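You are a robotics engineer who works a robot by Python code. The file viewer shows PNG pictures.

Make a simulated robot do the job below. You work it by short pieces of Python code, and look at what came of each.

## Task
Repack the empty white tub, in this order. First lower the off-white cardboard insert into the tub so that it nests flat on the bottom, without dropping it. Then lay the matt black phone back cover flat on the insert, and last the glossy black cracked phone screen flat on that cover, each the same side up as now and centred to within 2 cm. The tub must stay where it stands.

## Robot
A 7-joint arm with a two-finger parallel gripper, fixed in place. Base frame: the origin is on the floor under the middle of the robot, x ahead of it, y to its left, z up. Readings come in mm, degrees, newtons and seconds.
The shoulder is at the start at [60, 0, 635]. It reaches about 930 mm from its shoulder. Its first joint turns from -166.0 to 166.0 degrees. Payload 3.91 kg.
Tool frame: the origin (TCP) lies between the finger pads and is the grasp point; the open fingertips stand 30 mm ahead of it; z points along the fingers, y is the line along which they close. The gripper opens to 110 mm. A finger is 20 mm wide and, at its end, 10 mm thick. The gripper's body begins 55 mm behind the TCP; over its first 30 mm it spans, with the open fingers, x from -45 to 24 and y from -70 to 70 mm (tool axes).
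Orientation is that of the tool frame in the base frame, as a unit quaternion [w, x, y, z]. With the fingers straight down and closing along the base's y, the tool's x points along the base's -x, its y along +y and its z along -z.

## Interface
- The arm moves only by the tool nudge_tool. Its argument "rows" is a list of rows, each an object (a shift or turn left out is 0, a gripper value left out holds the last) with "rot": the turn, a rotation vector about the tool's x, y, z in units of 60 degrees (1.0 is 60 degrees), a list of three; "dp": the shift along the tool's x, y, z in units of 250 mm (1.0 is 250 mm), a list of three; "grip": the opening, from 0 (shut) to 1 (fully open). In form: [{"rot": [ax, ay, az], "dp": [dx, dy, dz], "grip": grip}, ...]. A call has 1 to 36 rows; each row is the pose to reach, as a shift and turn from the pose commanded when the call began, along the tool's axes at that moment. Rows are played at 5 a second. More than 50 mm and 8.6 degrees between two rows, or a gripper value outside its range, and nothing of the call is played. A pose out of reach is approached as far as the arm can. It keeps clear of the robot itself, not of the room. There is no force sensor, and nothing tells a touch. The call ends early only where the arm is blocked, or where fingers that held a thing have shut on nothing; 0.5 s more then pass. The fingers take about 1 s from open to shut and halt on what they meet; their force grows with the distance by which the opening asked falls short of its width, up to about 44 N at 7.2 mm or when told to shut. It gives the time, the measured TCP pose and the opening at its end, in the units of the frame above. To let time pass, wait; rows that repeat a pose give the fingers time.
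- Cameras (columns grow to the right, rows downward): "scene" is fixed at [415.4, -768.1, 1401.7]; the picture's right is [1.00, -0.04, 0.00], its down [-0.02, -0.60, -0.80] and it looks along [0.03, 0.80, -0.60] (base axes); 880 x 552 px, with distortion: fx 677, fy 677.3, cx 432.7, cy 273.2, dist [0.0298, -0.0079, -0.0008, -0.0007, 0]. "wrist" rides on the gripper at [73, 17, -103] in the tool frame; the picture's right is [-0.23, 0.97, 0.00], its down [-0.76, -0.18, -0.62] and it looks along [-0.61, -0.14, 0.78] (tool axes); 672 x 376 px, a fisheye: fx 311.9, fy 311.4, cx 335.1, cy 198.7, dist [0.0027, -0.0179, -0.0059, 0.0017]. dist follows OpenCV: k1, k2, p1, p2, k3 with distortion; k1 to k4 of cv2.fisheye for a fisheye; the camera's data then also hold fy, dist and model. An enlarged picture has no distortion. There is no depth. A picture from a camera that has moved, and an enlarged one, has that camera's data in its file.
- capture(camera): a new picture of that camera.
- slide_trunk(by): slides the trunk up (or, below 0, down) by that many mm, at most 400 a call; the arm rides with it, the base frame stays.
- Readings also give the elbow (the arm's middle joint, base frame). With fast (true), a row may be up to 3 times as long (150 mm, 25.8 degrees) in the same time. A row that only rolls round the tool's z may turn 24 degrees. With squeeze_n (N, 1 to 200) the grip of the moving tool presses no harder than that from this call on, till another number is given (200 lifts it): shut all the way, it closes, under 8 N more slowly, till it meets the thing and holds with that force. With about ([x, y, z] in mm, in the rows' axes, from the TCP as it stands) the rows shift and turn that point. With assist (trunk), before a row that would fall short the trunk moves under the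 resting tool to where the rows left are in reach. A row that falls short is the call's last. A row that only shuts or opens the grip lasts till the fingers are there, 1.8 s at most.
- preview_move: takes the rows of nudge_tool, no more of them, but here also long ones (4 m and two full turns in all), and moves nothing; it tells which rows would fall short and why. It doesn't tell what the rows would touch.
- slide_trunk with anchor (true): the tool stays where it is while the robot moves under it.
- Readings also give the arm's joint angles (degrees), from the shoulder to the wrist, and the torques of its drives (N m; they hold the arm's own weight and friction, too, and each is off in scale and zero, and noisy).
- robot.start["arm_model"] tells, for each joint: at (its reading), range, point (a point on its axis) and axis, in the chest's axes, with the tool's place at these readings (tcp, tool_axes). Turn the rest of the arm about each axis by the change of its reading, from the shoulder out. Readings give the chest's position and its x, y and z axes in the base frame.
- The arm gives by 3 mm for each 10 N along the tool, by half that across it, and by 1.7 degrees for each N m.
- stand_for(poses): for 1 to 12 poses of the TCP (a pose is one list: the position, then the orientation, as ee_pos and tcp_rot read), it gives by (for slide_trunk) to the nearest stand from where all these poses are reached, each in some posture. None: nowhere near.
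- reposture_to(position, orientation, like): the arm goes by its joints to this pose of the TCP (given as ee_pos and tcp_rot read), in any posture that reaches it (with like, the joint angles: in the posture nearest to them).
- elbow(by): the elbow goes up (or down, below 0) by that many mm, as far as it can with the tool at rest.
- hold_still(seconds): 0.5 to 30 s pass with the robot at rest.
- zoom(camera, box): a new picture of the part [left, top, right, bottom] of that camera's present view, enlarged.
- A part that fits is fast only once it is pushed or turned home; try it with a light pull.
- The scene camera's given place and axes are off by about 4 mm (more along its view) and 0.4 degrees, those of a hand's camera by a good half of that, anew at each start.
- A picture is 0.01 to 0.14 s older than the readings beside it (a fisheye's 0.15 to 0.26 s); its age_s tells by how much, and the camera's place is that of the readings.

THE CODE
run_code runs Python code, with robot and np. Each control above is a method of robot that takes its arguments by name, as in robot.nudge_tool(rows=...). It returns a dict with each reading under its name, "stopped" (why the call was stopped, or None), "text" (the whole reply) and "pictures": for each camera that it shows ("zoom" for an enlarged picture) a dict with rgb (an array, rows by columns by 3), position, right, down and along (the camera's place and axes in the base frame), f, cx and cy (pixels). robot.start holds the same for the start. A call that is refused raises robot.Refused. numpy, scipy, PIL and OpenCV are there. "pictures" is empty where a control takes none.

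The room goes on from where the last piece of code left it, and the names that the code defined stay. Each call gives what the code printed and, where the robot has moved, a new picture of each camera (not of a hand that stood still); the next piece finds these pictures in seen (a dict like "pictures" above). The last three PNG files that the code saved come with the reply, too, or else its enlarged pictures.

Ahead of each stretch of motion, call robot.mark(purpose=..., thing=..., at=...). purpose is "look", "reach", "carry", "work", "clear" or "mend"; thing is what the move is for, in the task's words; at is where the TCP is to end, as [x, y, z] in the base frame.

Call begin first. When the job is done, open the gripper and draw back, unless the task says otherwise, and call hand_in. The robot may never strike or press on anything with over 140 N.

Request:
begin()

```text
The code runs in /workdir/runs/start0.
time: 0.0
ee_pos: [404.1, -60.6, 985.0]
tcp_rot: [0.001, 0.0, 1.0, -0.001]
opening: 110.2
joint angles: [10.1, 2.1, -0.1, 62.6, 0.0, 115.2, -10.2]
joint torques: [-0.04, -9.23, -0.1, -7.06, -0.04, 0.05, 0.0]
elbow: [112.1, -8.3, 1009.5]
trunk travel left (down, up): [-190.0, 0.0]
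chest position: [0.3, 0.6, 635.5]
chest axes: [[1.0, 0.0002, -0.0011], [-0.0002, 1.0, -0.0008], [0.0011, 0.0008, 1.0]]
at 0 s; pictures: scene, wrist
```

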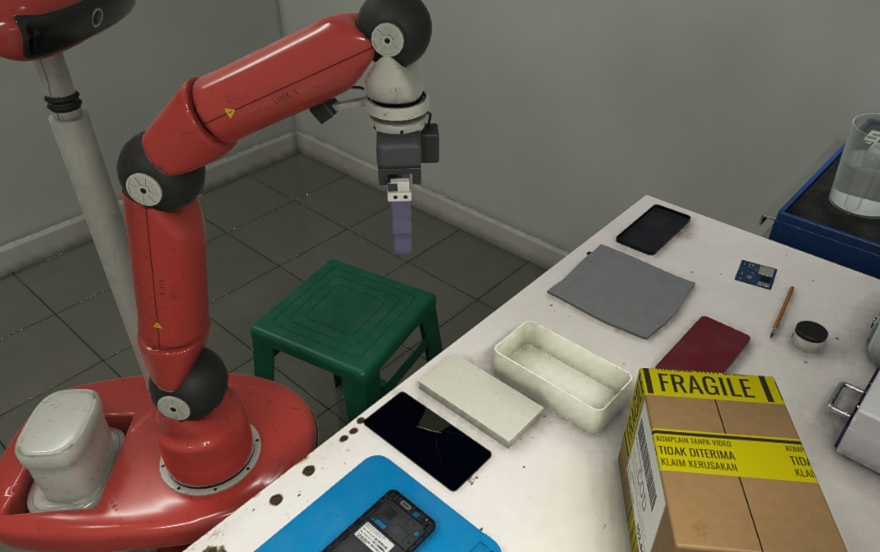

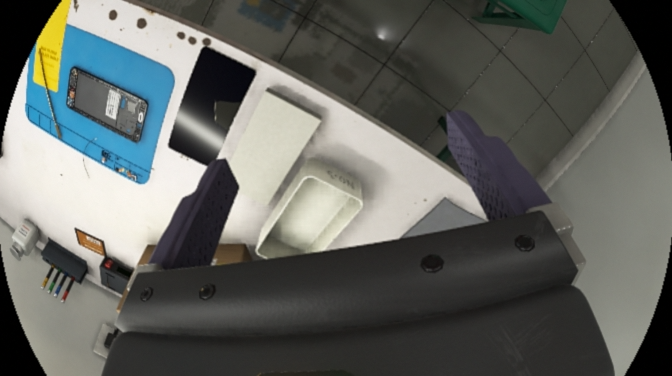

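```python
from PIL import Image
import cv2
print(robot.start.keys())
print(robot.start['arm_model'])
for k,v in robot.start['pictures'].items():
    print(k,{a:b for a,b in v.items() if a!='rgb'})
z1=robot.zoom(camera='scene',box=[480,300,650,450])
z2=robot.zoom(camera='scene',box=[350,335,560,505])
z3=robot.zoom(camera='scene',box=[590,180,720,280])
for z in (z1,z2,z3):
    print({a:b for a,b in z['pictures']['zoom'].items() if a!='rgb'}, z['pictures']['zoom']['rgb'].shape)
```

```text
dict_keys(['stopped', 'text', 'time', 'ee_pos', 'tcp_rot', 'opening', 'joint angles', 'joint torques', 'elbow', 'trunk travel left (down, up)', 'chest position', 'chest axes', 'pictures', 'arm_model'])
{'at': [10.08, 2.06, -0.09, 62.65, 0.0, 115.16, -10.18], 'range': [[-164.0, 164.0], [-84.0, 118.0], [-147.0, 147.0], [2.0, 147.0], [-164.0, 164.0], [-115.0, 115.0], [-172.0, 172.0]], 'point': [[59.5, -0.4, -167.2], [59.3, -0.5, 0.3], [63.2, -1.3, 112.5], [109.6, -9.9, 373.1], [191.9, -24.7, 454.8], [400.9, -62.3, 555.4], [401.2, -62.3, 485.4]], 'axis': [[0.0011, 0.0008, -1.0], [0.175, 0.9846, 0.001], [0.0343, -0.0071, 0.9994], [0.1766, 0.9843, 0.0009], [0.8895, -0.16, 0.4281], [0.1766, 0.9843, 0.0009], [0.0033, 0.0004, -1.0]], 'slides': [False, False, False, False, False, False, False], 'tcp': [401.6, -62.3, 350.4], 'tool_axes': [[-1.0, -0.0002, -0.0033], [-0.0002, 1.0, 0.0004], [0.0033, 0.0004, -1.0]]}
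scene {'position': array([ 415.4, -768.1, 1401.7]), 'right': array([ 0.9992, -0.0398,  0.    ]), 'down': array([-0.0238, -0.5974, -0.8016]), 'along': array([ 0.0319,  0.801 , -0.5978]), 'f': 677.0, 'cx': 432.7, 'cy': 273.2, 'fy': 677.3, 'dist': array([ 0.0298, -0.0079, -0.0008, -0.0007,  0.    ]), 'model': 'radial', 'age_s': 0.039}
wrist {'position': array([ 330.9,  -43.1, 1085.9]), 'right': array([ 0.2257,  0.9742, -0.0014]), 'down': array([ 0.7614, -0.1756,  0.6241]), 'along': array([ 0.6076, -0.142 , -0.7814]), 'f': 311.9, 'cx': 335.1, 'cy': 198.7, 'fy': 311.4, 'dist': array([ 0.0027, -0.0179, -0.0059,  0.0017]), 'model': 'fisheye', 'age_s': 0.187}
{'position': array([ 415.4, -768.1, 1401.7]), 'right': array([ 0.9992, -0.0398,  0.    ]), 'down': array([-0.0238, -0.5974, -0.8016]), 'along': array([ 0.0319,  0.801 , -0.5978]), 'f': 2480.5, 'cx': -43.8, 'cy': -98.3, 'age_s': 0.039} (548, 880, 3)
{'position': array([ 415.4, -768.1, 1401.7]), 'right': array([ 0.9992, -0.0398,  0.    ]), 'down': array([-0.0238, -0.5974, -0.8016]), 'along': array([ 0.0319,  0.801 , -0.5978]), 'f': 2191.9, 'cx': 367.8, 'cy': -199.9, 'age_s': 0.039} (548, 880, 3)
{'position': array([ 415.4, -768.1, 1401.7]), 'right': array([ 0.9992, -0.0398,  0.    ]), 'down': array([-0.0238, -0.5974, -0.8016]), 'along': array([ 0.0319,  0.801 , -0.5978]), 'f': 3721.7, 'cx': -778.0, 'cy': 510.7, 'age_s': 0.039} (548, 880, 3)
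at 0 s; pictures: 002_zoom.png, 003_zoom.png, 004_zoom.png
```

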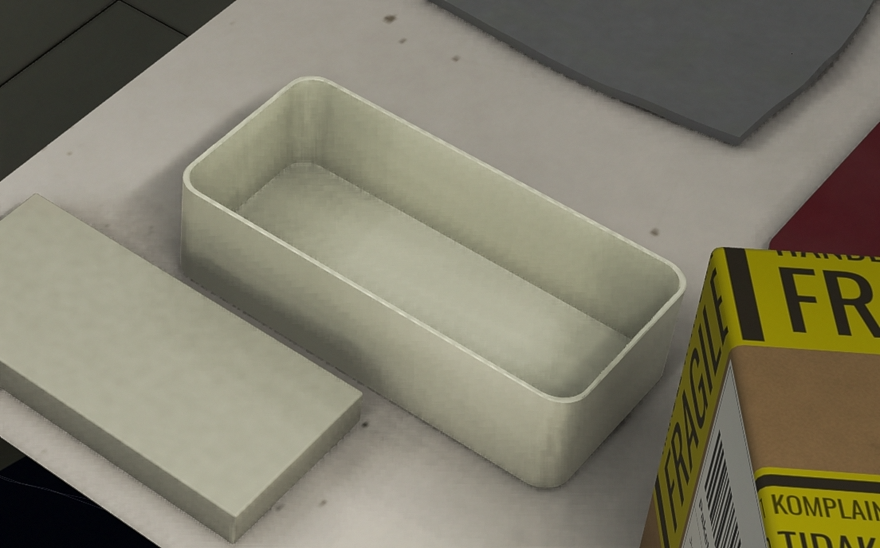

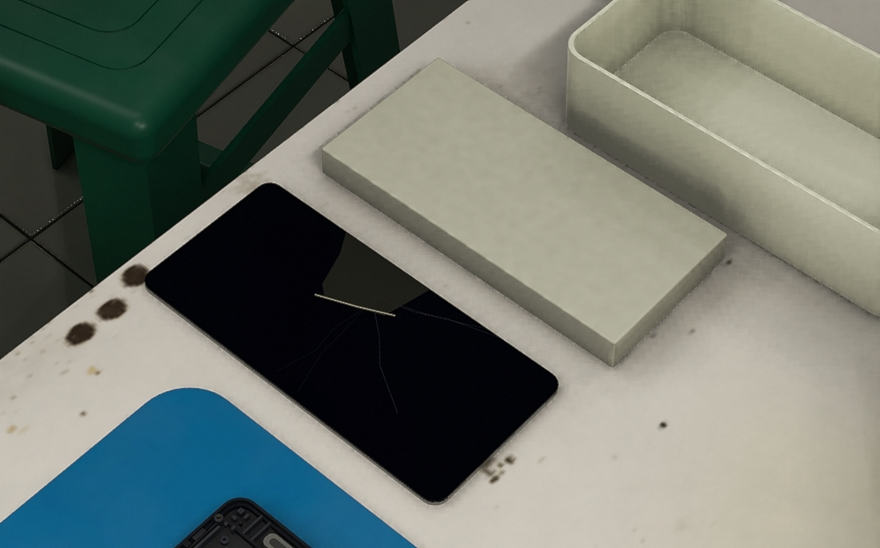

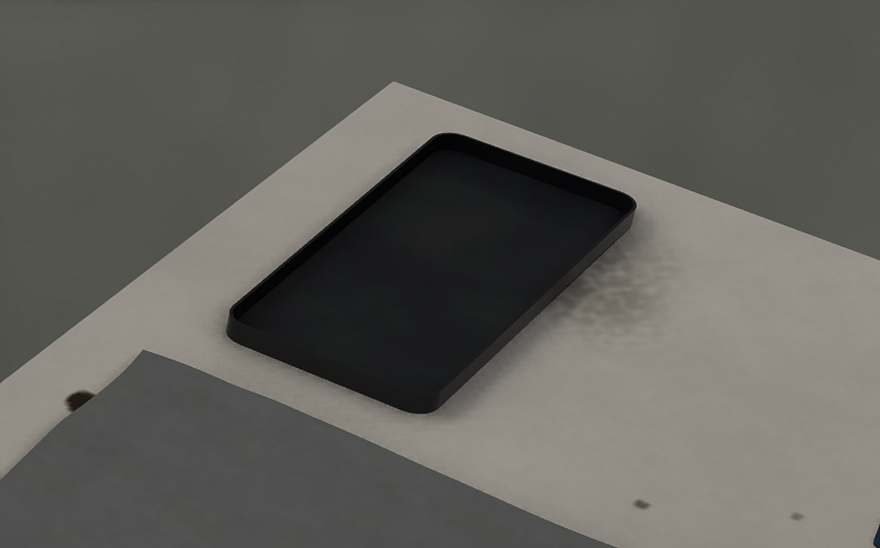

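```python
Z={'tub':z1['pictures']['zoom'],'ins':z2['pictures']['zoom'],'cov':z3['pictures']['zoom']}
w1=robot.zoom(camera='wrist',box=[215,70,385,270])
w2=robot.zoom(camera='wrist',box=[100,0,280,180])
w3=robot.zoom(camera='scene',box=[630,290,790,390])
Z['w1']=w1['pictures']['zoom'];Z['w2']=w2['pictures']['zoom']
for z in (w1,w2):
    print({a:b for a,b in z['pictures']['zoom'].items() if a!='rgb'}, z['pictures']['zoom']['rgb'].shape)
```

```text
{'position': array([ 330.9,  -43.1, 1085.9]), 'right': array([ 0.2257,  0.9742, -0.0014]), 'down': array([ 0.7614, -0.1756,  0.6241]), 'along': array([ 0.6076, -0.142 , -0.7814]), 'f': 946.6, 'cx': 459.3, 'cy': 439.2, 'age_s': 0.187} (672, 672, 3)
{'position': array([ 330.9,  -43.1, 1085.9]), 'right': array([ 0.2257,  0.9742, -0.0014]), 'down': array([ 0.7614, -0.1756,  0.6241]), 'along': array([ 0.6076, -0.142 , -0.7814]), 'f': 652.0, 'cx': 788.3, 'cy': 689.3, 'age_s': 0.187} (672, 672, 3)
at 0 s; pictures: 005_zoom.png, 006_zoom.png, 007_zoom.png
```

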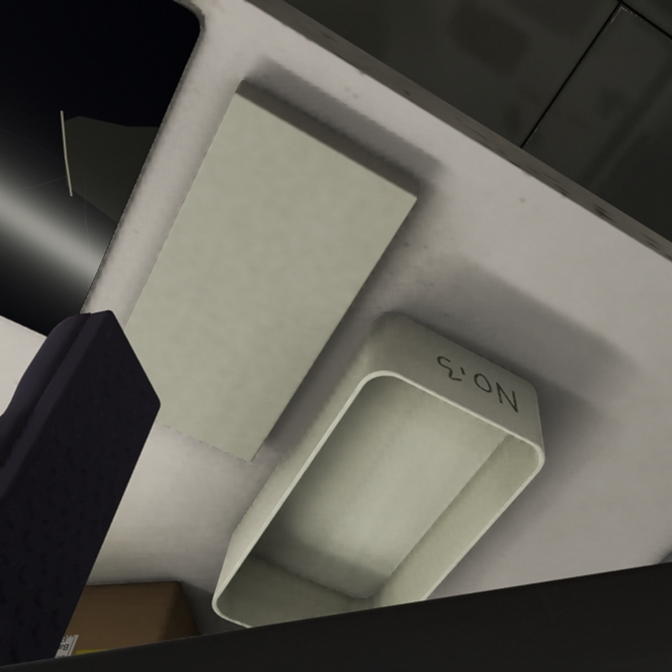

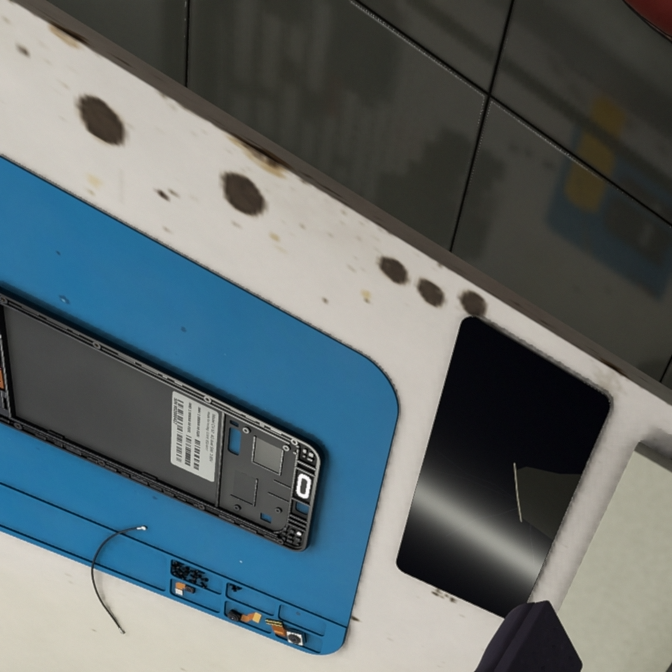

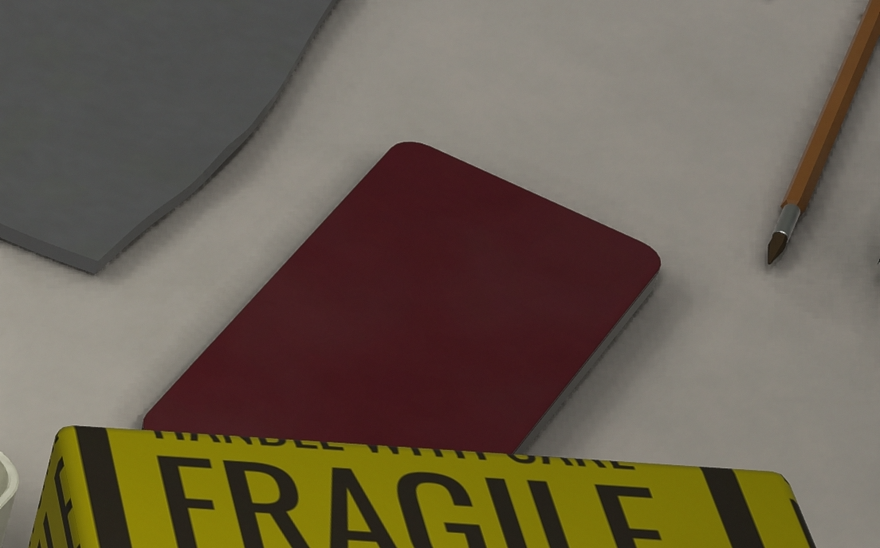

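```python
np.set_printoptions(precision=1,suppress=True)
def ray(p,uv):
    u,v=uv
    K=np.array([[p['f'],0,p['cx']],[0,p.get('fy',p['f']),p['cy']],[0,0,1.]])
    if p.get('model')=='fisheye':
        x,y=cv2.fisheye.undistortPoints(np.array([[[u,v]]],float),K,np.array(p['dist'],float)).ravel()
    elif p.get('model')=='radial':
        x,y=cv2.undistortPoints(np.array([[[u,v]]],float),K,np.array(p['dist'],float)).ravel()
    else: x,y=(u-p['cx'])/p['f'],(v-p['cy'])/p['f']
    d=p['right']*x+p['down']*y+p['along']
    return np.array(p['position'],float),d/np.linalg.norm(d)
def onz(p,uv,z):
    o,d=ray(p,uv); return o+d*(z-o[2])/d[2]
def proj(p,P):
    P=np.atleast_2d(np.array(P,float))-p['position']
    c=np.stack([P@p['right'],P@p['down'],P@p['along']],1)
    K=np.array([[p['f'],0,p['cx']],[0,p.get('fy',p['f']),p['cy']],[0,0,1.]])
    if p.get('model')=='fisheye':
        return cv2.fisheye.projectPoints(c[None],np.zeros(3),np.zeros(3),K,np.array(p['dist'],float))[0].reshape(-1,2)
    if p.get('model')=='radial':
        return cv2.projectPoints(c,np.zeros(3),np.zeros(3),K,np.array(p['dist'],float))[0].reshape(-1,2)
    return c[:,:2]/c[:,2:]*p['f']+[p['cx'],p['cy']]
def tri(*obs):
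    A=np.zeros((3,3));b=np.zeros(3);R=[]
    for p,uv in obs:
        o,d=ray(p,uv);M=np.eye(3)-np.outer(d,d);A+=M;b+=M@o;R.append((M,o))
    X=np.linalg.solve(A,b)
    return X,[round(float(np.linalg.norm(M@(X-o))),1) for M,o in R]
print('ins',tri((Z['ins'],(322,149)),(Z['w1'],(236,93))))
print('ins',tri((Z['ins'],(438,58)),(Z['w1'],(416,198))))
print('ins',tri((Z['ins'],(726,235)),(Z['w1'],(251,461))))
print('stain',tri((Z['ins'],(80,333)),(Z['w2'],(394,270))))
print('stain',tri((Z['ins'],(111,309)),(Z['w2'],(430,292))))
print('stain',tri((Z['ins'],(83,413)),(Z['w2'],(325,300))))
print('stain',tri((Z['ins'],(94,371)),(Z['w2'],(366,297))))
print('stain',tri((Z['tub'],(69,153)),(Z['w1'],(522,200))))
print('crack',tri((Z['ins'],(315,295)),(Z['w2'],(514,464))))
print('crack',tri((Z['ins'],(395,315)),(Z['w2'],(521,521))))
print('tub',tri((Z['tub'],(185,180)),(Z['w1'],(377,373))))
print('tub',tri((Z['tub'],(310,78)),(Z['w1'],(543,456))))
print('tub',tri((Z['tub'],(566,401)),(Z['w1'],(215,607))))
```

```text
ins (array([ 421. , -142.5,  759.3]), [0.8, 0.8])
ins (array([471.4, -92.1, 759.9]), [0.7, 0.7])
ins (array([ 576. , -196. ,  760.5]), [0.8, 0.8])
stain (array([ 327. , -221. ,  745.5]), [1.4, 1.4])
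stain (array([ 338.1, -210.1,  745.7]), [1.4, 1.4])
stain (array([ 330.3, -258.1,  745.7]), [1.6, 1.6])
stain (array([ 333.3, -239.3,  745.8]), [1.5, 1.5])
stain (array([487.3, -54.9, 745.8]), [0.6, 0.6])
crack (array([ 416.4, -209.2,  748.8]), [1.1, 1.1])
crack (array([ 446.2, -220.4,  748.9]), [1.4, 1.4])
tub (array([ 522.8, -119.7,  790.8]), [0.5, 0.5])
tub (array([576.5, -65.7, 790.8]), [0.0, 0.0])
tub (array([ 633.4, -229.7,  791.3]), [1.3, 1.3])
at 0 s; pictures: none, as the robot has not moved
```

```python
def rr(c,yaw,L,W,r,z,n=8):
    pts=[]
    for (sx,sy,a0) in ((1,1,0),(-1,1,90),(-1,-1,180),(1,-1,270)):
        for a in np.radians(np.linspace(a0,a0+90,n)):
            pts.append([sx*(L/2-r)+r*np.cos(a),sy*(W/2-r)+r*np.sin(a)])
    pts=np.array(pts);t=np.radians(yaw)
    R=np.array([[np.cos(t),-np.sin(t)],[np.sin(t),np.cos(t)]])
    q=pts@R.T+np.array(c[:2])
    return np.c_[q,np.full(len(q),z)]
from scipy.optimize import least_squares
def sd(P,cx,cy,yaw,L,W,r):
    t=np.radians(yaw);d=P[:,:2]-[cx,cy]
    a=np.abs(d@[np.cos(t),np.sin(t)])-(L/2-r);b=np.abs(d@[-np.sin(t),np.cos(t)])-(W/2-r)
    return np.hypot(np.maximum(a,0),np.maximum(b,0))+np.minimum(np.maximum(a,b),0)-r
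def fit(p,uvs,z,x0):
    P=np.array([onz(p,uv,z) for uv in uvs])
    r=least_squares(lambda x:sd(P,*x),x0);return r.x,np.abs(r.fun).max()
print('tub',fit(Z['tub'],[(183,180),(190,163),(240,122),(290,82),(310,76),(330,80),(500,169),(668,258),(686,284),(680,299),(630,351),(585,396),(566,403),(545,399),(370,299),(195,197)],790.8,[600,-150,-45,180,90,12]))
print('scr',fit(Z['ins'],[(145,282),(150,271),(205,229),(261,186),(271,183),(281,186),(420,279),(552,372),(558,384),(554,394),(500,446),(446,498),(436,502),(424,498),(290,396),(150,291)],748.8,[430,-220,-45,150,72,6]))
print('cov',fit(Z['cov'],[(229,312),(234,303),(330,221),(430,139),(447,132),(464,135),(545,163),(625,191),(636,204),(633,213),(535,303),(441,390),(422,397),(404,393),(320,357),(238,323)],754,[800,250,60,150,72,6]))
for uv in [(322,149),(438,58),(726,235),(615,341)]: print(onz(Z['ins'],uv,759.8))
S0=robot.start['pictures']['scene']
for uv in [(646,196),(190,548),(880,282)]: print('table',onz(S0,uv,745.7))
a=robot.zoom(camera='scene',box=[560,360,660,440]);b=robot.zoom(camera='scene',box=[420,430,520,500]);c=robot.zoom(camera='scene',box=[340,120,470,270])
Z['g0']=c['pictures']['zoom']
```

```text
tub (array([ 605.7, -146.8,  -44.2,  164.4,   84.9,   13.5]), np.float64(0.6650951579745872))
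scr (array([ 429.2, -226.4,  -44.4,  151.7,   73.2,    7. ]), np.float64(0.6666711165461203))
cov (array([844.4, 220.2,  46.5, 153.5,  71.3,   8.7]), np.float64(0.9455871877033069))
[ 421.8 -142.7  759.8]
[472.1 -91.6 759.8]
[ 576.9 -194.8  759.8]
[ 527.3 -244.4  759.8]
table [866.6 340.4 745.7]
table [ 178.2 -358.8  745.7]
table [1154.3   59.   745.7]
at 0 s; pictures: 008_zoom.png, 009_zoom.png, 010_zoom.png
```

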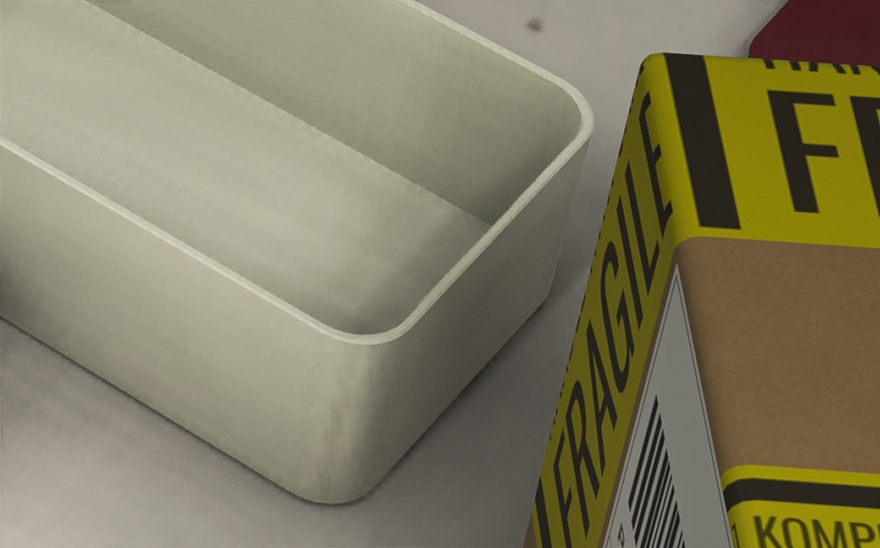

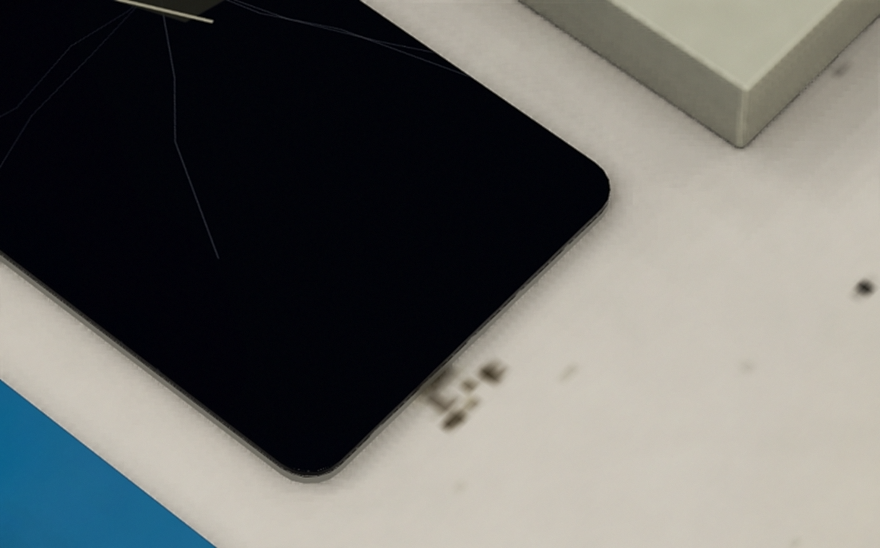

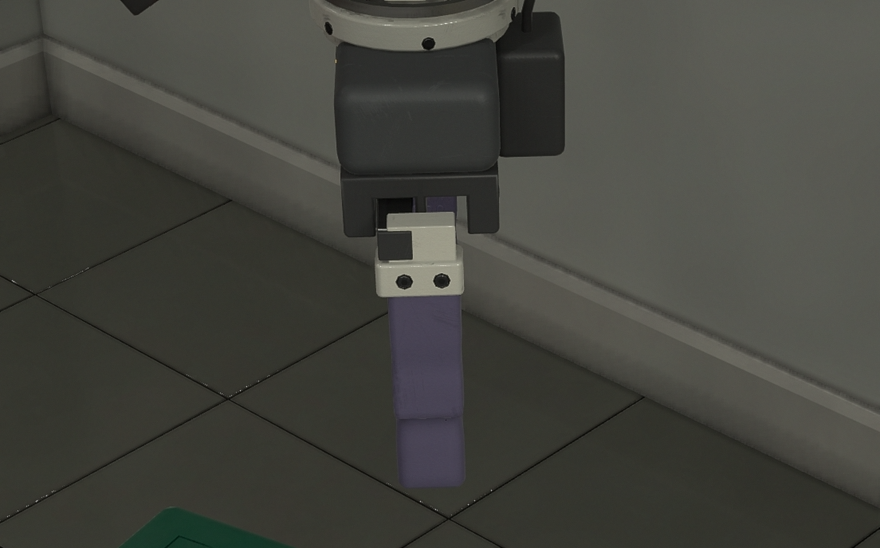

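```python
a=robot.zoom(camera='wrist',box=[430,95,590,255]);b=robot.zoom(camera='wrist',box=[125,145,265,285])
Z['fr']=a['pictures']['zoom'];Z['fl']=b['pictures']['zoom']
c=robot.zoom(camera='wrist',box=[435,100,505,170]);Z['fr2']=c['pictures']['zoom']
```

```text
at 0 s; pictures: 011_zoom.png, 012_zoom.png, 013_zoom.png
```

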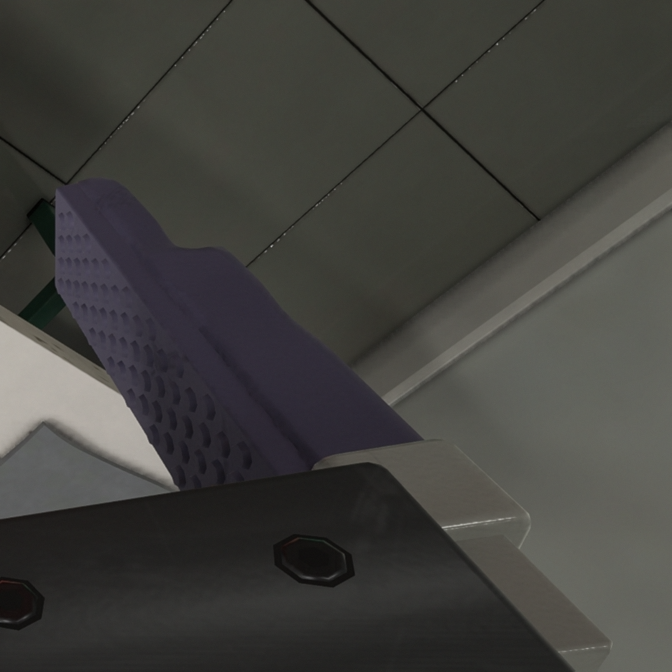

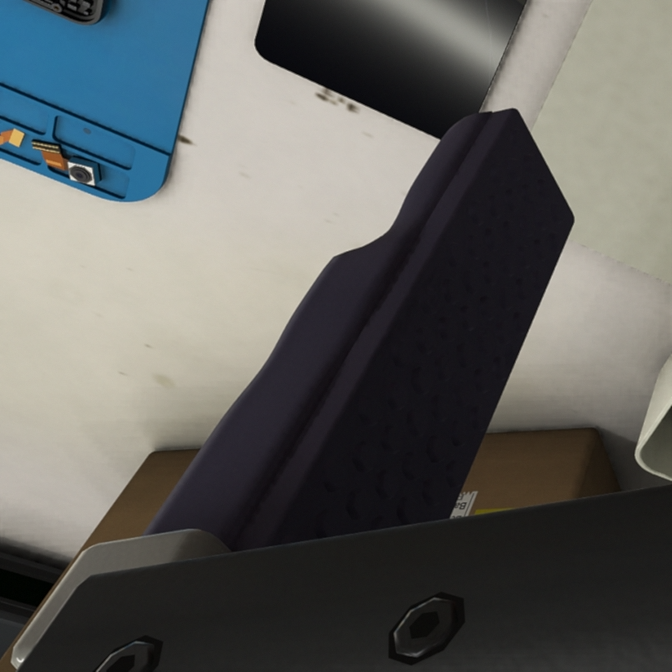

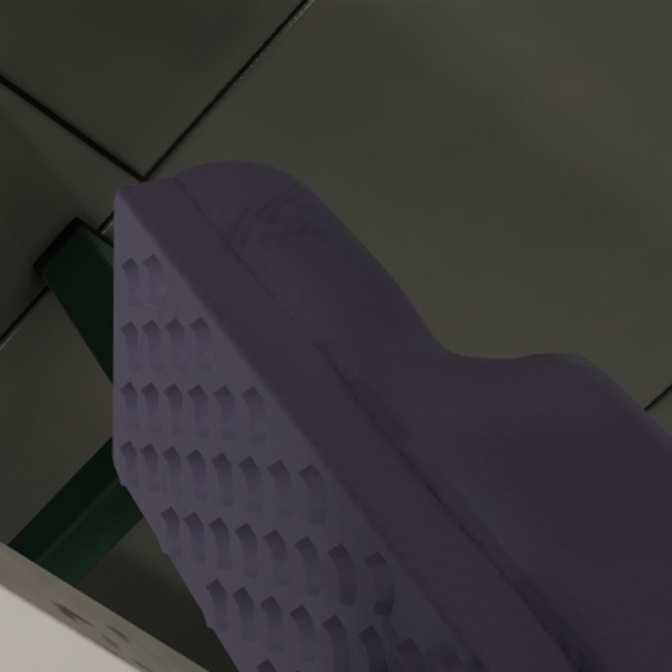

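```python
from scipy.spatial.transform import Rotation as Rot
def RQ(q): return Rot.from_quat([q[1],q[2],q[3],q[0]]).as_matrix()
R0=RQ(robot.start['tcp_rot']);P0=np.array(robot.start['ee_pos'])
def intool(p,uv,ax,val,R=R0,P=P0):
    o,d=ray(p,uv);o=R.T@(o-P);d=R.T@d
    return o+d*(val-o[ax])/d[ax]
print('cam in tool',R0.T@(Z['fr']['position']-P0))
print('pad corners',intool(Z['fr2'],(117,192),1,55),intool(Z['fr2'],(113,455),1,55),intool(Z['fl'],(515,109),1,-55),intool(Z['fl'],(575,220),1,-55))
print('pad edge',intool(Z['fr'],(275,475),1,55),intool(Z['fl'],(272,545),1,-55))
for uv in [(117,192),(175,178),(215,162),(270,165),(300,182),(350,232),(400,290),(440,345),(480,358),(560,353),(590,362),(670,435)]:
    print(uv,intool(Z['fr2'],uv,0,10))
for uv in [(245,265),(290,318),(350,368),(420,438),(440,440),(527,513)]:
    print(uv,intool(Z['fr'],uv,0,10.5))
for uv in [(515,109),(490,113),(465,118),(445,138),(415,185),(390,230),(365,246),(333,257),(290,320),(250,385),(148,533)]:
    print(uv,intool(Z['fl'],uv,0,10))
# fingertip in scene
for y in (-55,-65,55):
  print(y,proj(Z['g0'],[P0+R0@[10,y,30],P0+R0@[-10,y,30]]))
```

```text
cam in tool [  73.    17.3 -101.1]
pad corners [11.6 55.  25.9] [-6.3 55.  26.3] [  9.3 -55.   30.7] [-10.1 -55.   30.9]
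pad edge [ 11.2  55.  -43.5] [  9.2 -55.  -41.4]
(117, 192) [10.  56.  29.2]
(175, 178) [10.  59.4 29.5]
(215, 162) [10.  62.1 30.5]
(270, 165) [10.  64.6 28.5]
(300, 182) [10.  65.2 25.5]
(350, 232) [10.  65.4 18.3]
(400, 290) [10.  65.2 10.8]
(440, 345) [10.  64.7  4.5]
(480, 358) [10.  65.8  2.5]
(560, 353) [10.  69.2  1.5]
(590, 362) [10.  70.   0.1]
(670, 435) [10.  70.1 -7.5]
(245, 265) [10.5 69.8 -5.4]
(290, 318) [ 10.5  68.9 -18.4]
(350, 368) [ 10.5  69.6 -29.2]
(420, 438) [ 10.5  69.4 -41. ]
(440, 440) [ 10.5  70.8 -41.7]
(527, 513) [ 10.5  71.4 -51.7]
(515, 109) [ 10.  -54.3  29.3]
(490, 113) [ 10.  -58.   29.7]
(465, 118) [ 10.  -61.8  29.8]
(445, 138) [ 10.  -63.   25.2]
(415, 185) [ 10.  -63.1  14.3]
(390, 230) [ 10.  -62.6   4.7]
(365, 246) [ 10.  -64.8   2.3]
(333, 257) [ 10.  -68.5   1.3]
(290, 320) [ 10.  -68.6  -9.8]
(250, 385) [ 10.  -68.1 -19.9]
(148, 533) [ 10.  -68.4 -38.4]
-55 [[392.8 461.6]
 [455.8 460. ]]
-65 [[392.6 479.5]
 [456.2 477.9]]
55 [[395.4 286. ]
 [452.  284.8]]
at 0 s; pictures: none, as the robot has not moved
```

```python
a=robot.zoom(camera='scene',box=[488,315,588,385]);Z['tubA']=a['pictures']['zoom']
b=robot.zoom(camera='scene',box=[550,362,650,440]);Z['tubB']=b['pictures']['zoom']
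c=robot.zoom(camera='scene',box=[610,200,697,258]);Z['cov2']=c['pictures']['zoom']
def gam(im,g=0.45): return (255*(im/255.)**g).astype(np.uint8)
Image.fromarray(Z['tubA']['rgb']).save('a.png');Image.fromarray(Z['tubB']['rgb']).save('b.png');Image.fromarray(gam(Z['cov2']['rgb'])).save('c.png')
```

```text
at 0 s; pictures: a.png, b.png, c.png
```

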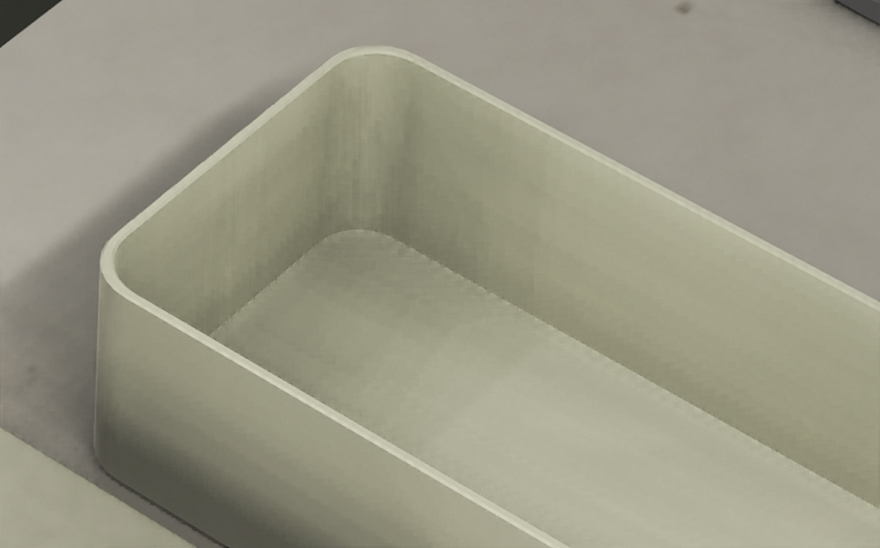

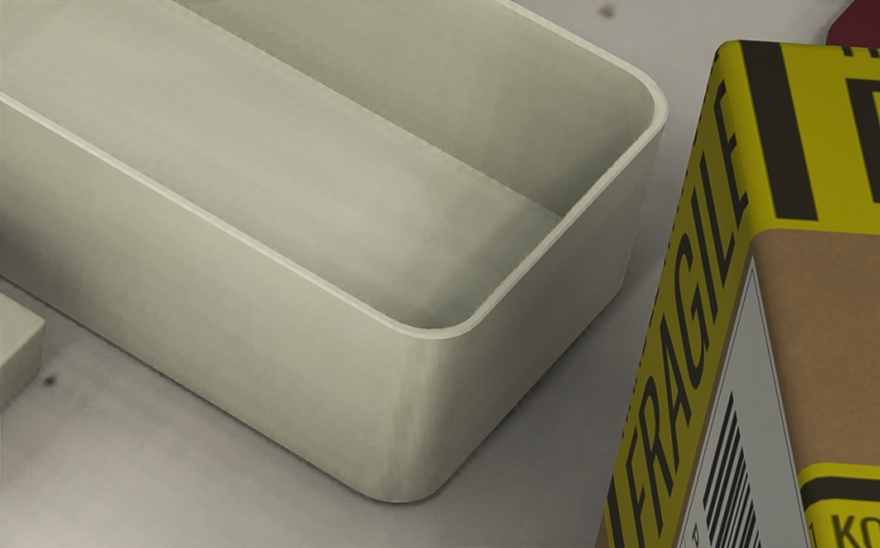

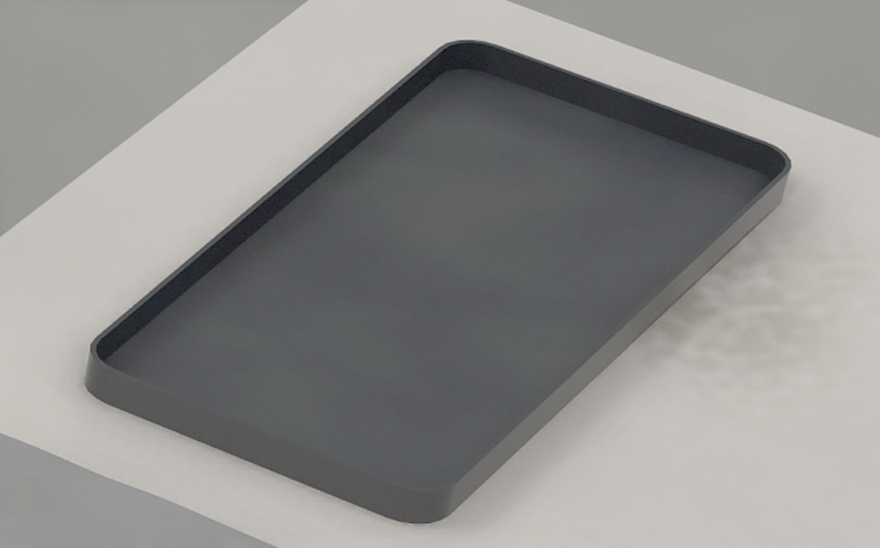

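```python
def fitm(lst,z,x0):
    P=np.array([onz(p,uv,z) for p,uvs in lst for uv in uvs])
    r=least_squares(lambda x:sd(P,*x),x0);return r.x,round(np.abs(r.fun).max(),2)
np.set_printoptions(precision=2,suppress=True)
A,B=Z['tubA'],Z['tubB']
print('outer',fitm([(A,[(100,262),(110,238),(220,147),(335,56),(372,45),(415,54),(600,155),(800,261),(122,296),(300,402),(500,521)]),(B,[(640,71),(667,108),(658,133),(560,236),(470,329),(435,339),(395,329),(200,217),(20,112),(560,27)])],790.8,[605,-147,-44,164,85,13]))
print('inner',fitm([(A,[(114,262),(122,242),(225,155),(342,62),(372,54),(408,60),(600,164),(800,271),(130,289),(300,391),(500,509)]),(B,[(632,77),(654,108),(646,129),(560,220),(462,322),(435,329),(402,322),(200,206),(20,102),(560,37)])],790.8,[605,-147,-44,160,81,11]))
U=np.array([np.cos(np.radians(-44.2)),np.sin(np.radians(-44.2)),0]);V=np.array([-U[1],U[0],0]);C=np.array([605.7,-146.8,0])
def uvz(P): P=np.array(P)-C; return np.array([P@U,P@V,P[2]])
for z in (745.7,):
  for p,uv in [(B,(100,337)),(B,(300,458)),(B,(500,421)),(B,(580,337))]: print('outer bottom',uvz(onz(p,uv,z)))
for z in (747.7,):
  for p,uv in [(A,(260,291)),(A,(500,296)),(A,(700,409)),(B,(520,193))]: print('inner bottom',uvz(onz(p,uv,z)))
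K=Z['cov2']
for z in (753.7,755):
  print('cov',fitm([(K,[(89,349),(96,337),(270,191),(440,48),(468,39),(495,43),(640,97),(775,145),(791,163),(785,177),(620,330),(455,485),(425,492),(395,486),(250,428),(105,369)])],z,[844,220,46,153,71,8]))
for uv in [(100,401),(395,519),(450,512),(775,208)]: 
    P=onz(K,uv,745.7);print(P,sd(P[None],844.4,220.2,46.5,153.5,71.3,8.7))
# carton
for z in (830,850,870,890):
    print(z,[onz(S0,uv,z) for uv in [(641,368),(778,377),(669,551)]])
print(onz(S0,(619,460),745.7),onz(S0,(630,551),745.7))
print(tri((S0,(641,368)),(Z['w1'],(200,660))),onz(Z['w1'],(180,582),745.7))
```

```text
outer (array([ 605.6 , -146.8 ,  -44.33,  163.73,   83.18,   11.45]), np.float64(0.6))
inner (array([ 605.59, -146.82,  -44.35,  159.95,   78.97,   10.24]), np.float64(0.5))
outer bottom [ 16.3  -39.07 745.7 ]
outer bottom [ 58.4  -39.06 745.7 ]
outer bottom [ 80.32  -8.03 745.7 ]
outer bottom [ 81.    19.02 745.7 ]
inner bottom [-80.41  14.02 747.7 ]
inner bottom [-47.84  41.53 747.7 ]
inner bottom [ -5.84  41.1  747.7 ]
inner bottom [ 55.52  41.27 747.7 ]
cov (array([844.57, 220.56,  46.53, 152.53,  70.98,   7.82]), np.float64(0.38))
cov (array([843.71, 218.58,  46.53, 152.22,  70.83,   7.8 ]), np.float64(0.38))
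[771.63 186.54 745.7 ] [-1.71]
[814.34 147.5  745.7 ] [-3.17]
[824.75 149.25 745.7 ] [-1.07]
[916.89 246.23 745.7 ] [-0.95]
830 [array([ 685.46, -199.98,  830.  ]), array([ 839.94, -220.41,  830.  ]), array([ 643.46, -431.92,  830.  ])]
850 [array([ 676.01, -219.85,  850.  ]), array([ 825.09, -239.57,  850.  ]), array([ 635.48, -443.68,  850.  ])]
870 [array([ 666.56, -239.73,  870.  ]), array([ 810.24, -258.73,  870.  ]), array([ 627.5 , -455.44,  870.  ])]
890 [array([ 657.12, -259.6 ,  890.  ]), array([ 795.39, -277.89,  890.  ]), array([ 619.52, -467.2 ,  890.  ])]
[ 655.5  -266.35  745.7 ] [ 636.61 -380.98  745.7 ]
(array([ 657.2 , -226.56,  832.66]), [26.4, 26.4]) [ 655.76 -268.93  745.7 ]
at 0 s; pictures: none, as the robot has not moved
```

```python
EZ=np.array([0,0,1.])
def dirv(yaw): return np.array([np.cos(np.radians(yaw)),np.sin(np.radians(yaw)),0])
def hand(yaw,t):
    u=dirv(yaw);t=np.radians(t)
    z=np.sin(t)*u-np.cos(t)*EZ; x=-(np.cos(t)*u+np.sin(t)*EZ)
    return np.c_[x,np.cross(z,x),z]
def QR(R):
    q=Rot.from_matrix(R).as_quat();return [q[3],q[0],q[1],q[2]]
last=robot.start
def pose(r=None):
    r=r or last;return np.array(r['ee_pos'],float),RQ(r['tcp_rot'])
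def torows(W,grips=None,base=None):
    P,R=base or pose();rows=[]
    for i,(p,r) in enumerate(W):
        row={'dp':(R.T@(p-P)/250).tolist(),'rot':(np.degrees(Rot.from_matrix(R.T@r).as_rotvec())/60).tolist()}
        if grips is not None and grips[i] is not None: row['grip']=float(grips[i])
        rows.append(row)
    return rows
Rg=hand(-44.3,12);Fg=C+U*(-125.5)+V*(-89.5)+EZ*757.8;Pg=Fg-30*Rg[:,2]
Rp=hand(-44.3,0);Pp=C+U*(-66)+EZ*821
W=[(Pg+EZ*50,Rg),(Pg,Rg),(Pg+EZ*70,Rg),(Pp+EZ*40,Rg),(Pp,Rp),(Pp+EZ*60,Rp)]
print(robot.preview_move(rows=torows(W))['text'])
for t in (30,35,40,45):
    Rc=hand(46.5,t);Fc=np.array([844.5,220.5,747])-dirv(46.5)*68;Pc=Fc-30*Rc[:,2]-10*Rc[:,0]
    print(t,robot.preview_move(rows=torows([(Pp+EZ*60,Rp),(Pc+EZ*50-dirv(46.5)*20,Rc),(Pc,Rc)]))['text'])
Z['w0a']=robot.zoom(camera='wrist',box=[225,80,335,190])['pictures']['zoom']
Z['w0b']=robot.zoom(camera='wrist',box=[250,150,370,270])['pictures']['zoom']
Z['w0c']=robot.zoom(camera='wrist',box=[150,25,290,170])['pictures']['zoom']
Z['g0b']=robot.zoom(camera='scene',box=[360,170,440,262])['pictures']['zoom']
Z['insA']=robot.zoom(camera='scene',box=[410,348,550,450])['pictures']['zoom']
Z['scrA']=robot.zoom(camera='scene',box=[335,385,500,495])['pictures']['zoom']
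```

```text
every row is in reach
30 would fall short: row 2, 3 (row 2: the arm is stretched; short by 65.0 mm and 18.0 degrees; no clear posture reaches the last pose from here; it does with the tool turned by [22.0, -21.0, 0.0] degrees about the base axes; with assist the robot looks for a place from which the rows are in reach)
35 would fall short: row 2, 3 (row 2: the arm is stretched; short by 23.0 mm and 6.0 degrees; another posture of the arm reaches the last pose; with assist the robot looks for a place from which the rows are in reach)
40 every row is in reach
45 every row is in reach
at 0 s; pictures: scene, wrist, 025_zoom.png, 026_zoom.png, 027_zoom.png
```

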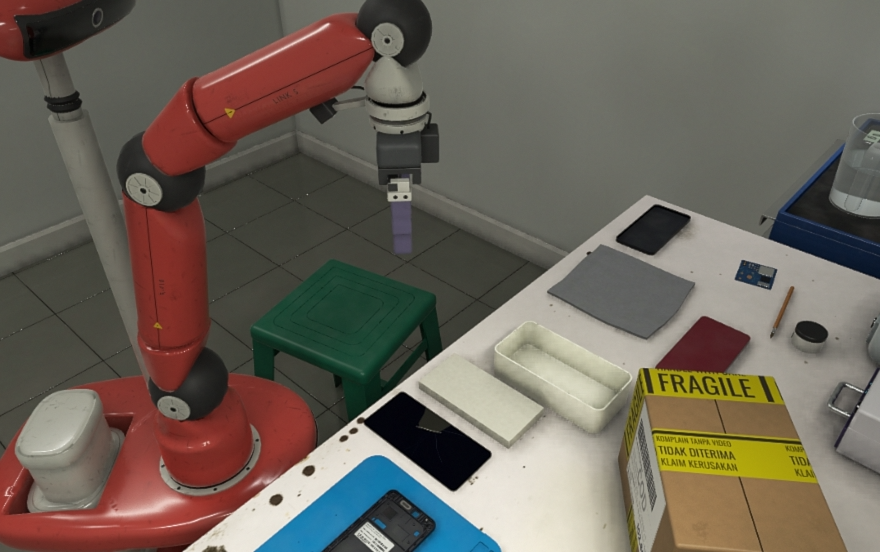

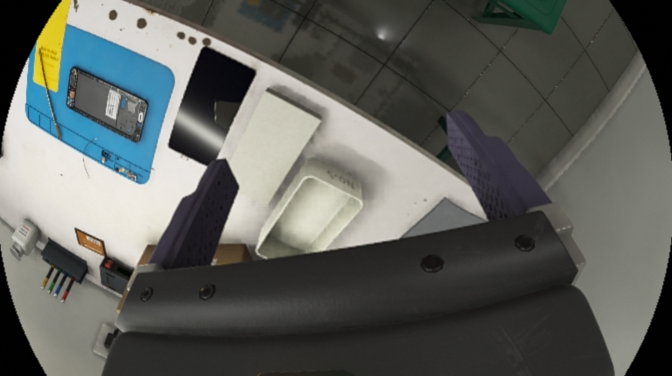

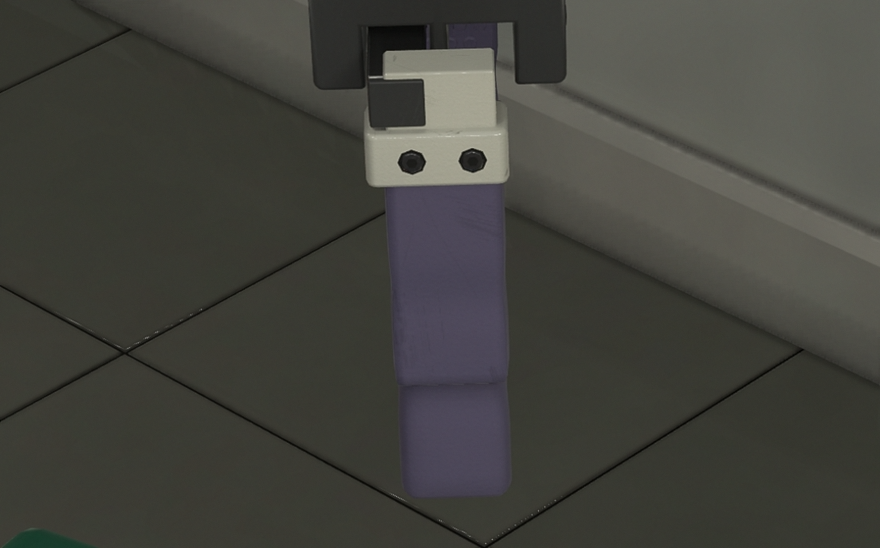

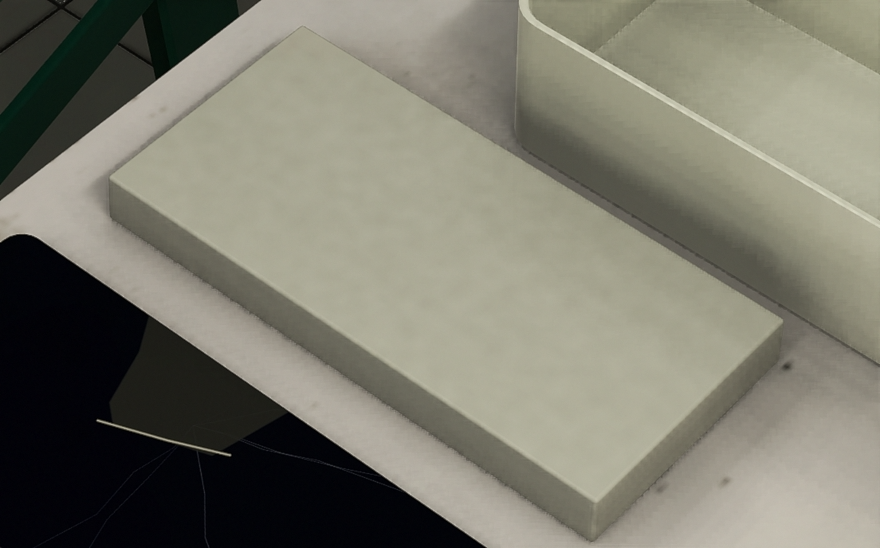

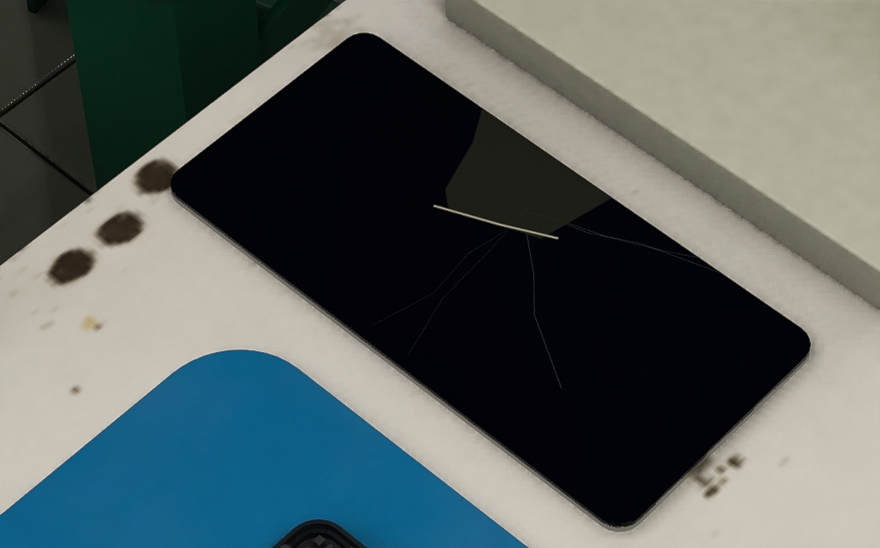

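```python
from scipy.spatial.transform import Slerp
from scipy.interpolate import PchipInterpolator
def path(W,n,g0=None,g1=None,gspan=(0,1),ease=True):
    W=[pose()]+list(W)
    Ps=np.array([w[0] for w in W]);Rb=W[0][1]
    rv=np.array([np.degrees(Rot.from_matrix(Rb.T@w[1]).as_rotvec()) for w in W])
    d=np.sqrt((np.diff(Ps,axis=0)**2).sum(1)+(np.diff(rv,axis=0)**2).sum(1)*9)+1e-3
    s=np.r_[0,np.cumsum(d)]/d.sum();f=PchipInterpolator(s,np.c_[Ps,rv])
    t=np.arange(1,n+1)/n;e=t*t*(3-2*t) if ease else t
    out=[(x[:3],Rb@Rot.from_rotvec(np.radians(x[3:])).as_matrix()) for x in f(e)]
    g=None if g1 is None else (g0+(g1-g0)*np.clip((t-gspan[0])/(gspan[1]-gspan[0]),0,1))/110
    return torows(out,g)
LOG=[]
def go(rows,**k):
    global last
    last=robot.nudge_tool(rows=rows,**k);LOG.append(last)
    print(last['stopped'],last['time'],last['ee_pos'],last['tcp_rot'],'open',last['opening'],'\n q',last['joint angles'],'\n tau',last['joint torques'])
    return last
def zm(name,cam,box):
    Z[name]=robot.zoom(camera=cam,box=box)['pictures']['zoom'];Z[name]['tool']=pose();return Z[name]
for k in Z: Z[k]['tool']=pose()
pre=Pg+EZ*45
robot.mark(purpose='reach',thing='off-white cardboard insert',at=Pg.tolist())
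go(path([(pre,Rg)],10,110,92));print(pre,QR(Rg))
```

```text
None 3.1 [446.7, -120.6, 830.8] [0.098, 0.375, 0.921, -0.04] open 91.7 
 q [12.6, -2.7, -1.7, 95.5, -6.2, 76.9, 30.8] 
 tau [0.07, -9.15, -0.15, -8.39, -0.11, -0.15, -0.02]
[ 448.87 -119.11  832.14] [np.float64(0.09681425855084895), np.float64(0.37496724413445165), np.float64(0.9211261402181123), np.float64(-0.03941064544442976)]
at 3 s; pictures: scene, wrist
```

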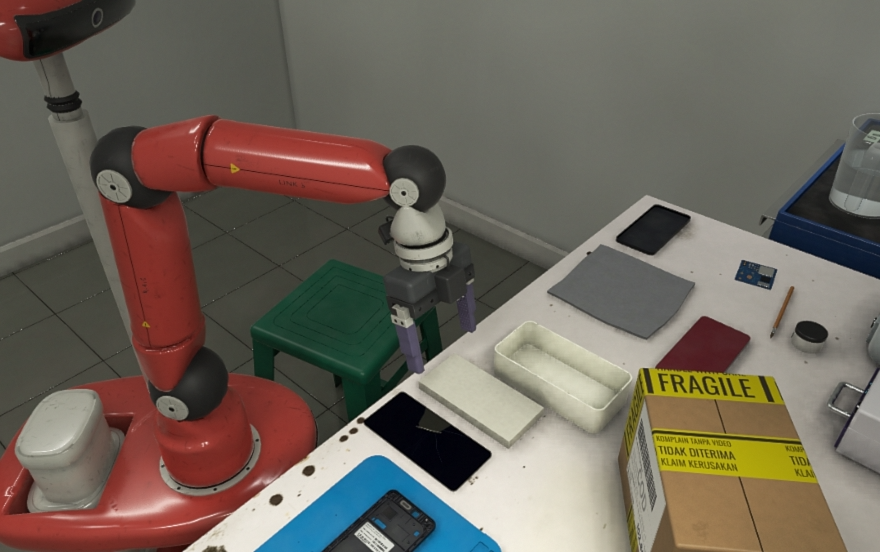

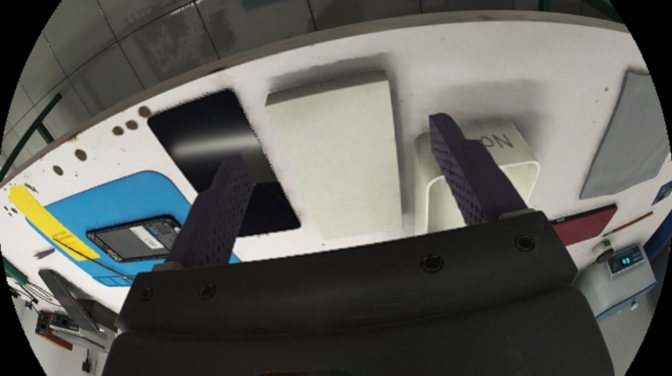

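```python
P1,R1=pose()
w=seen['wrist'];print(R1.T@(w['position']-P1),w['position'],[R1.T@w[k] for k in('right','down','along')])
print(last['text'])
zm('s1','scene',[380,290,500,400]);zm('w1a','wrist',[235,55,455,255]);zm('w1b','wrist',[100,70,310,245])
print(Z['w1a']['position'])
```

```text
[  73.1    16.45 -102.69] [391.6 -43.8 915.8] [array([-0.23,  0.97,  0.  ]), array([-0.76, -0.18, -0.62]), array([-0.6 , -0.14,  0.78])]
time: 3.1
ee_pos: [446.7, -120.6, 830.8]
tcp_rot: [0.098, 0.375, 0.921, -0.04]
opening: 91.7
joint angles: [12.6, -2.7, -1.7, 95.5, -6.2, 76.9, 30.8]
joint torques: [0.07, -9.15, -0.15, -8.39, -0.11, -0.15, -0.02]
elbow: [79.4, -3.4, 1010.5]
joints allow a turn about the tool's z of: [140.0, -200.0]
trunk travel left (down, up): [-190.0, 0.0]
chest position: [0.2, 0.5, 635.5]
chest axes: [[1.0, 0.0, -0.001], [0.0, 1.0, -0.0007], [0.001, 0.0007, 1.0]]
[391.6 -43.8 915.8]
at 3 s; pictures: 031_zoom.png, 032_zoom.png, 033_zoom.png
```

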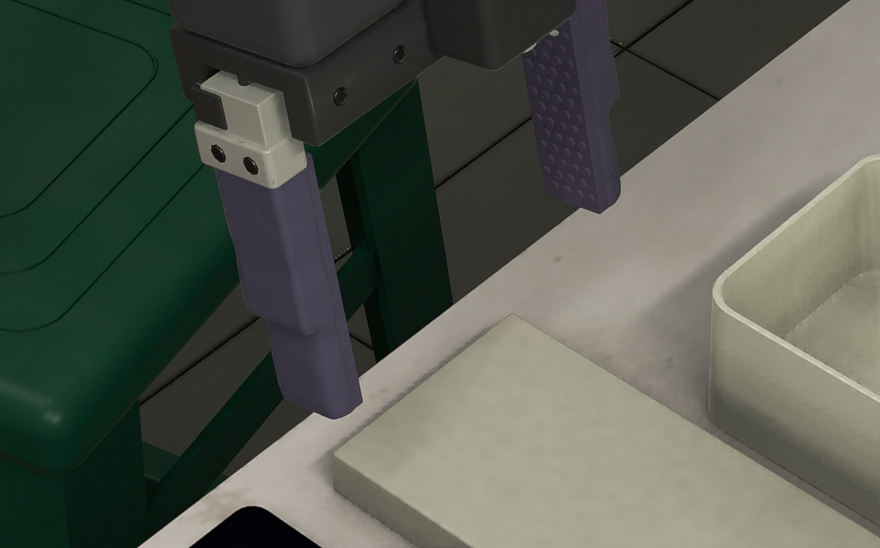

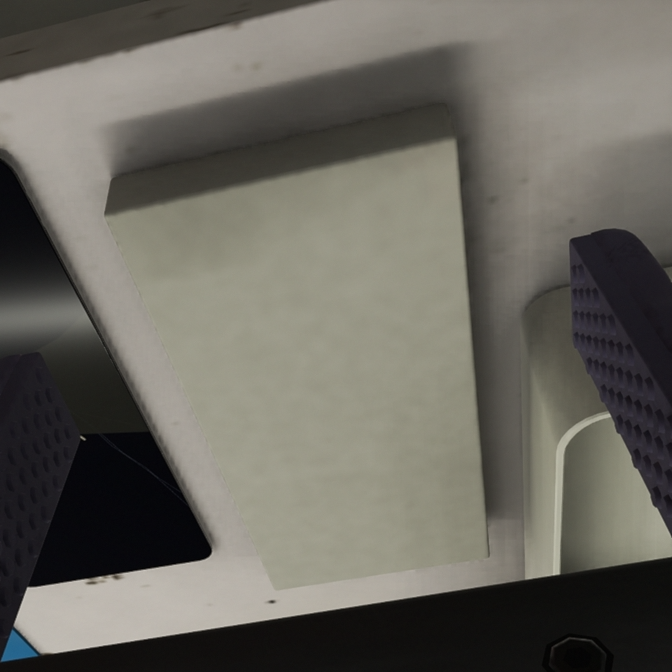

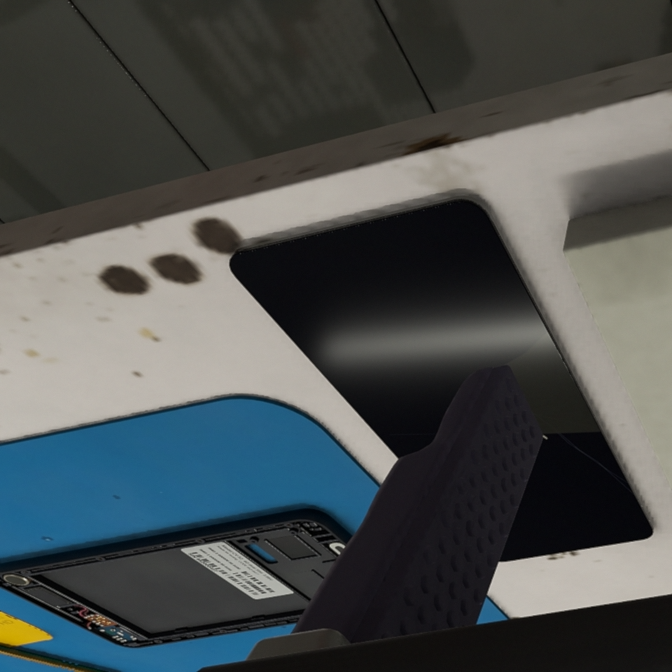

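```python
zm('s1a','scene',[440,310,520,360]);zm('s1b','scene',[385,352,465,402]);zm('w1c','wrist',[400,80,560,240]);
```

```text
at 3 s; pictures: 034_zoom.png, 035_zoom.png, 036_zoom.png
```

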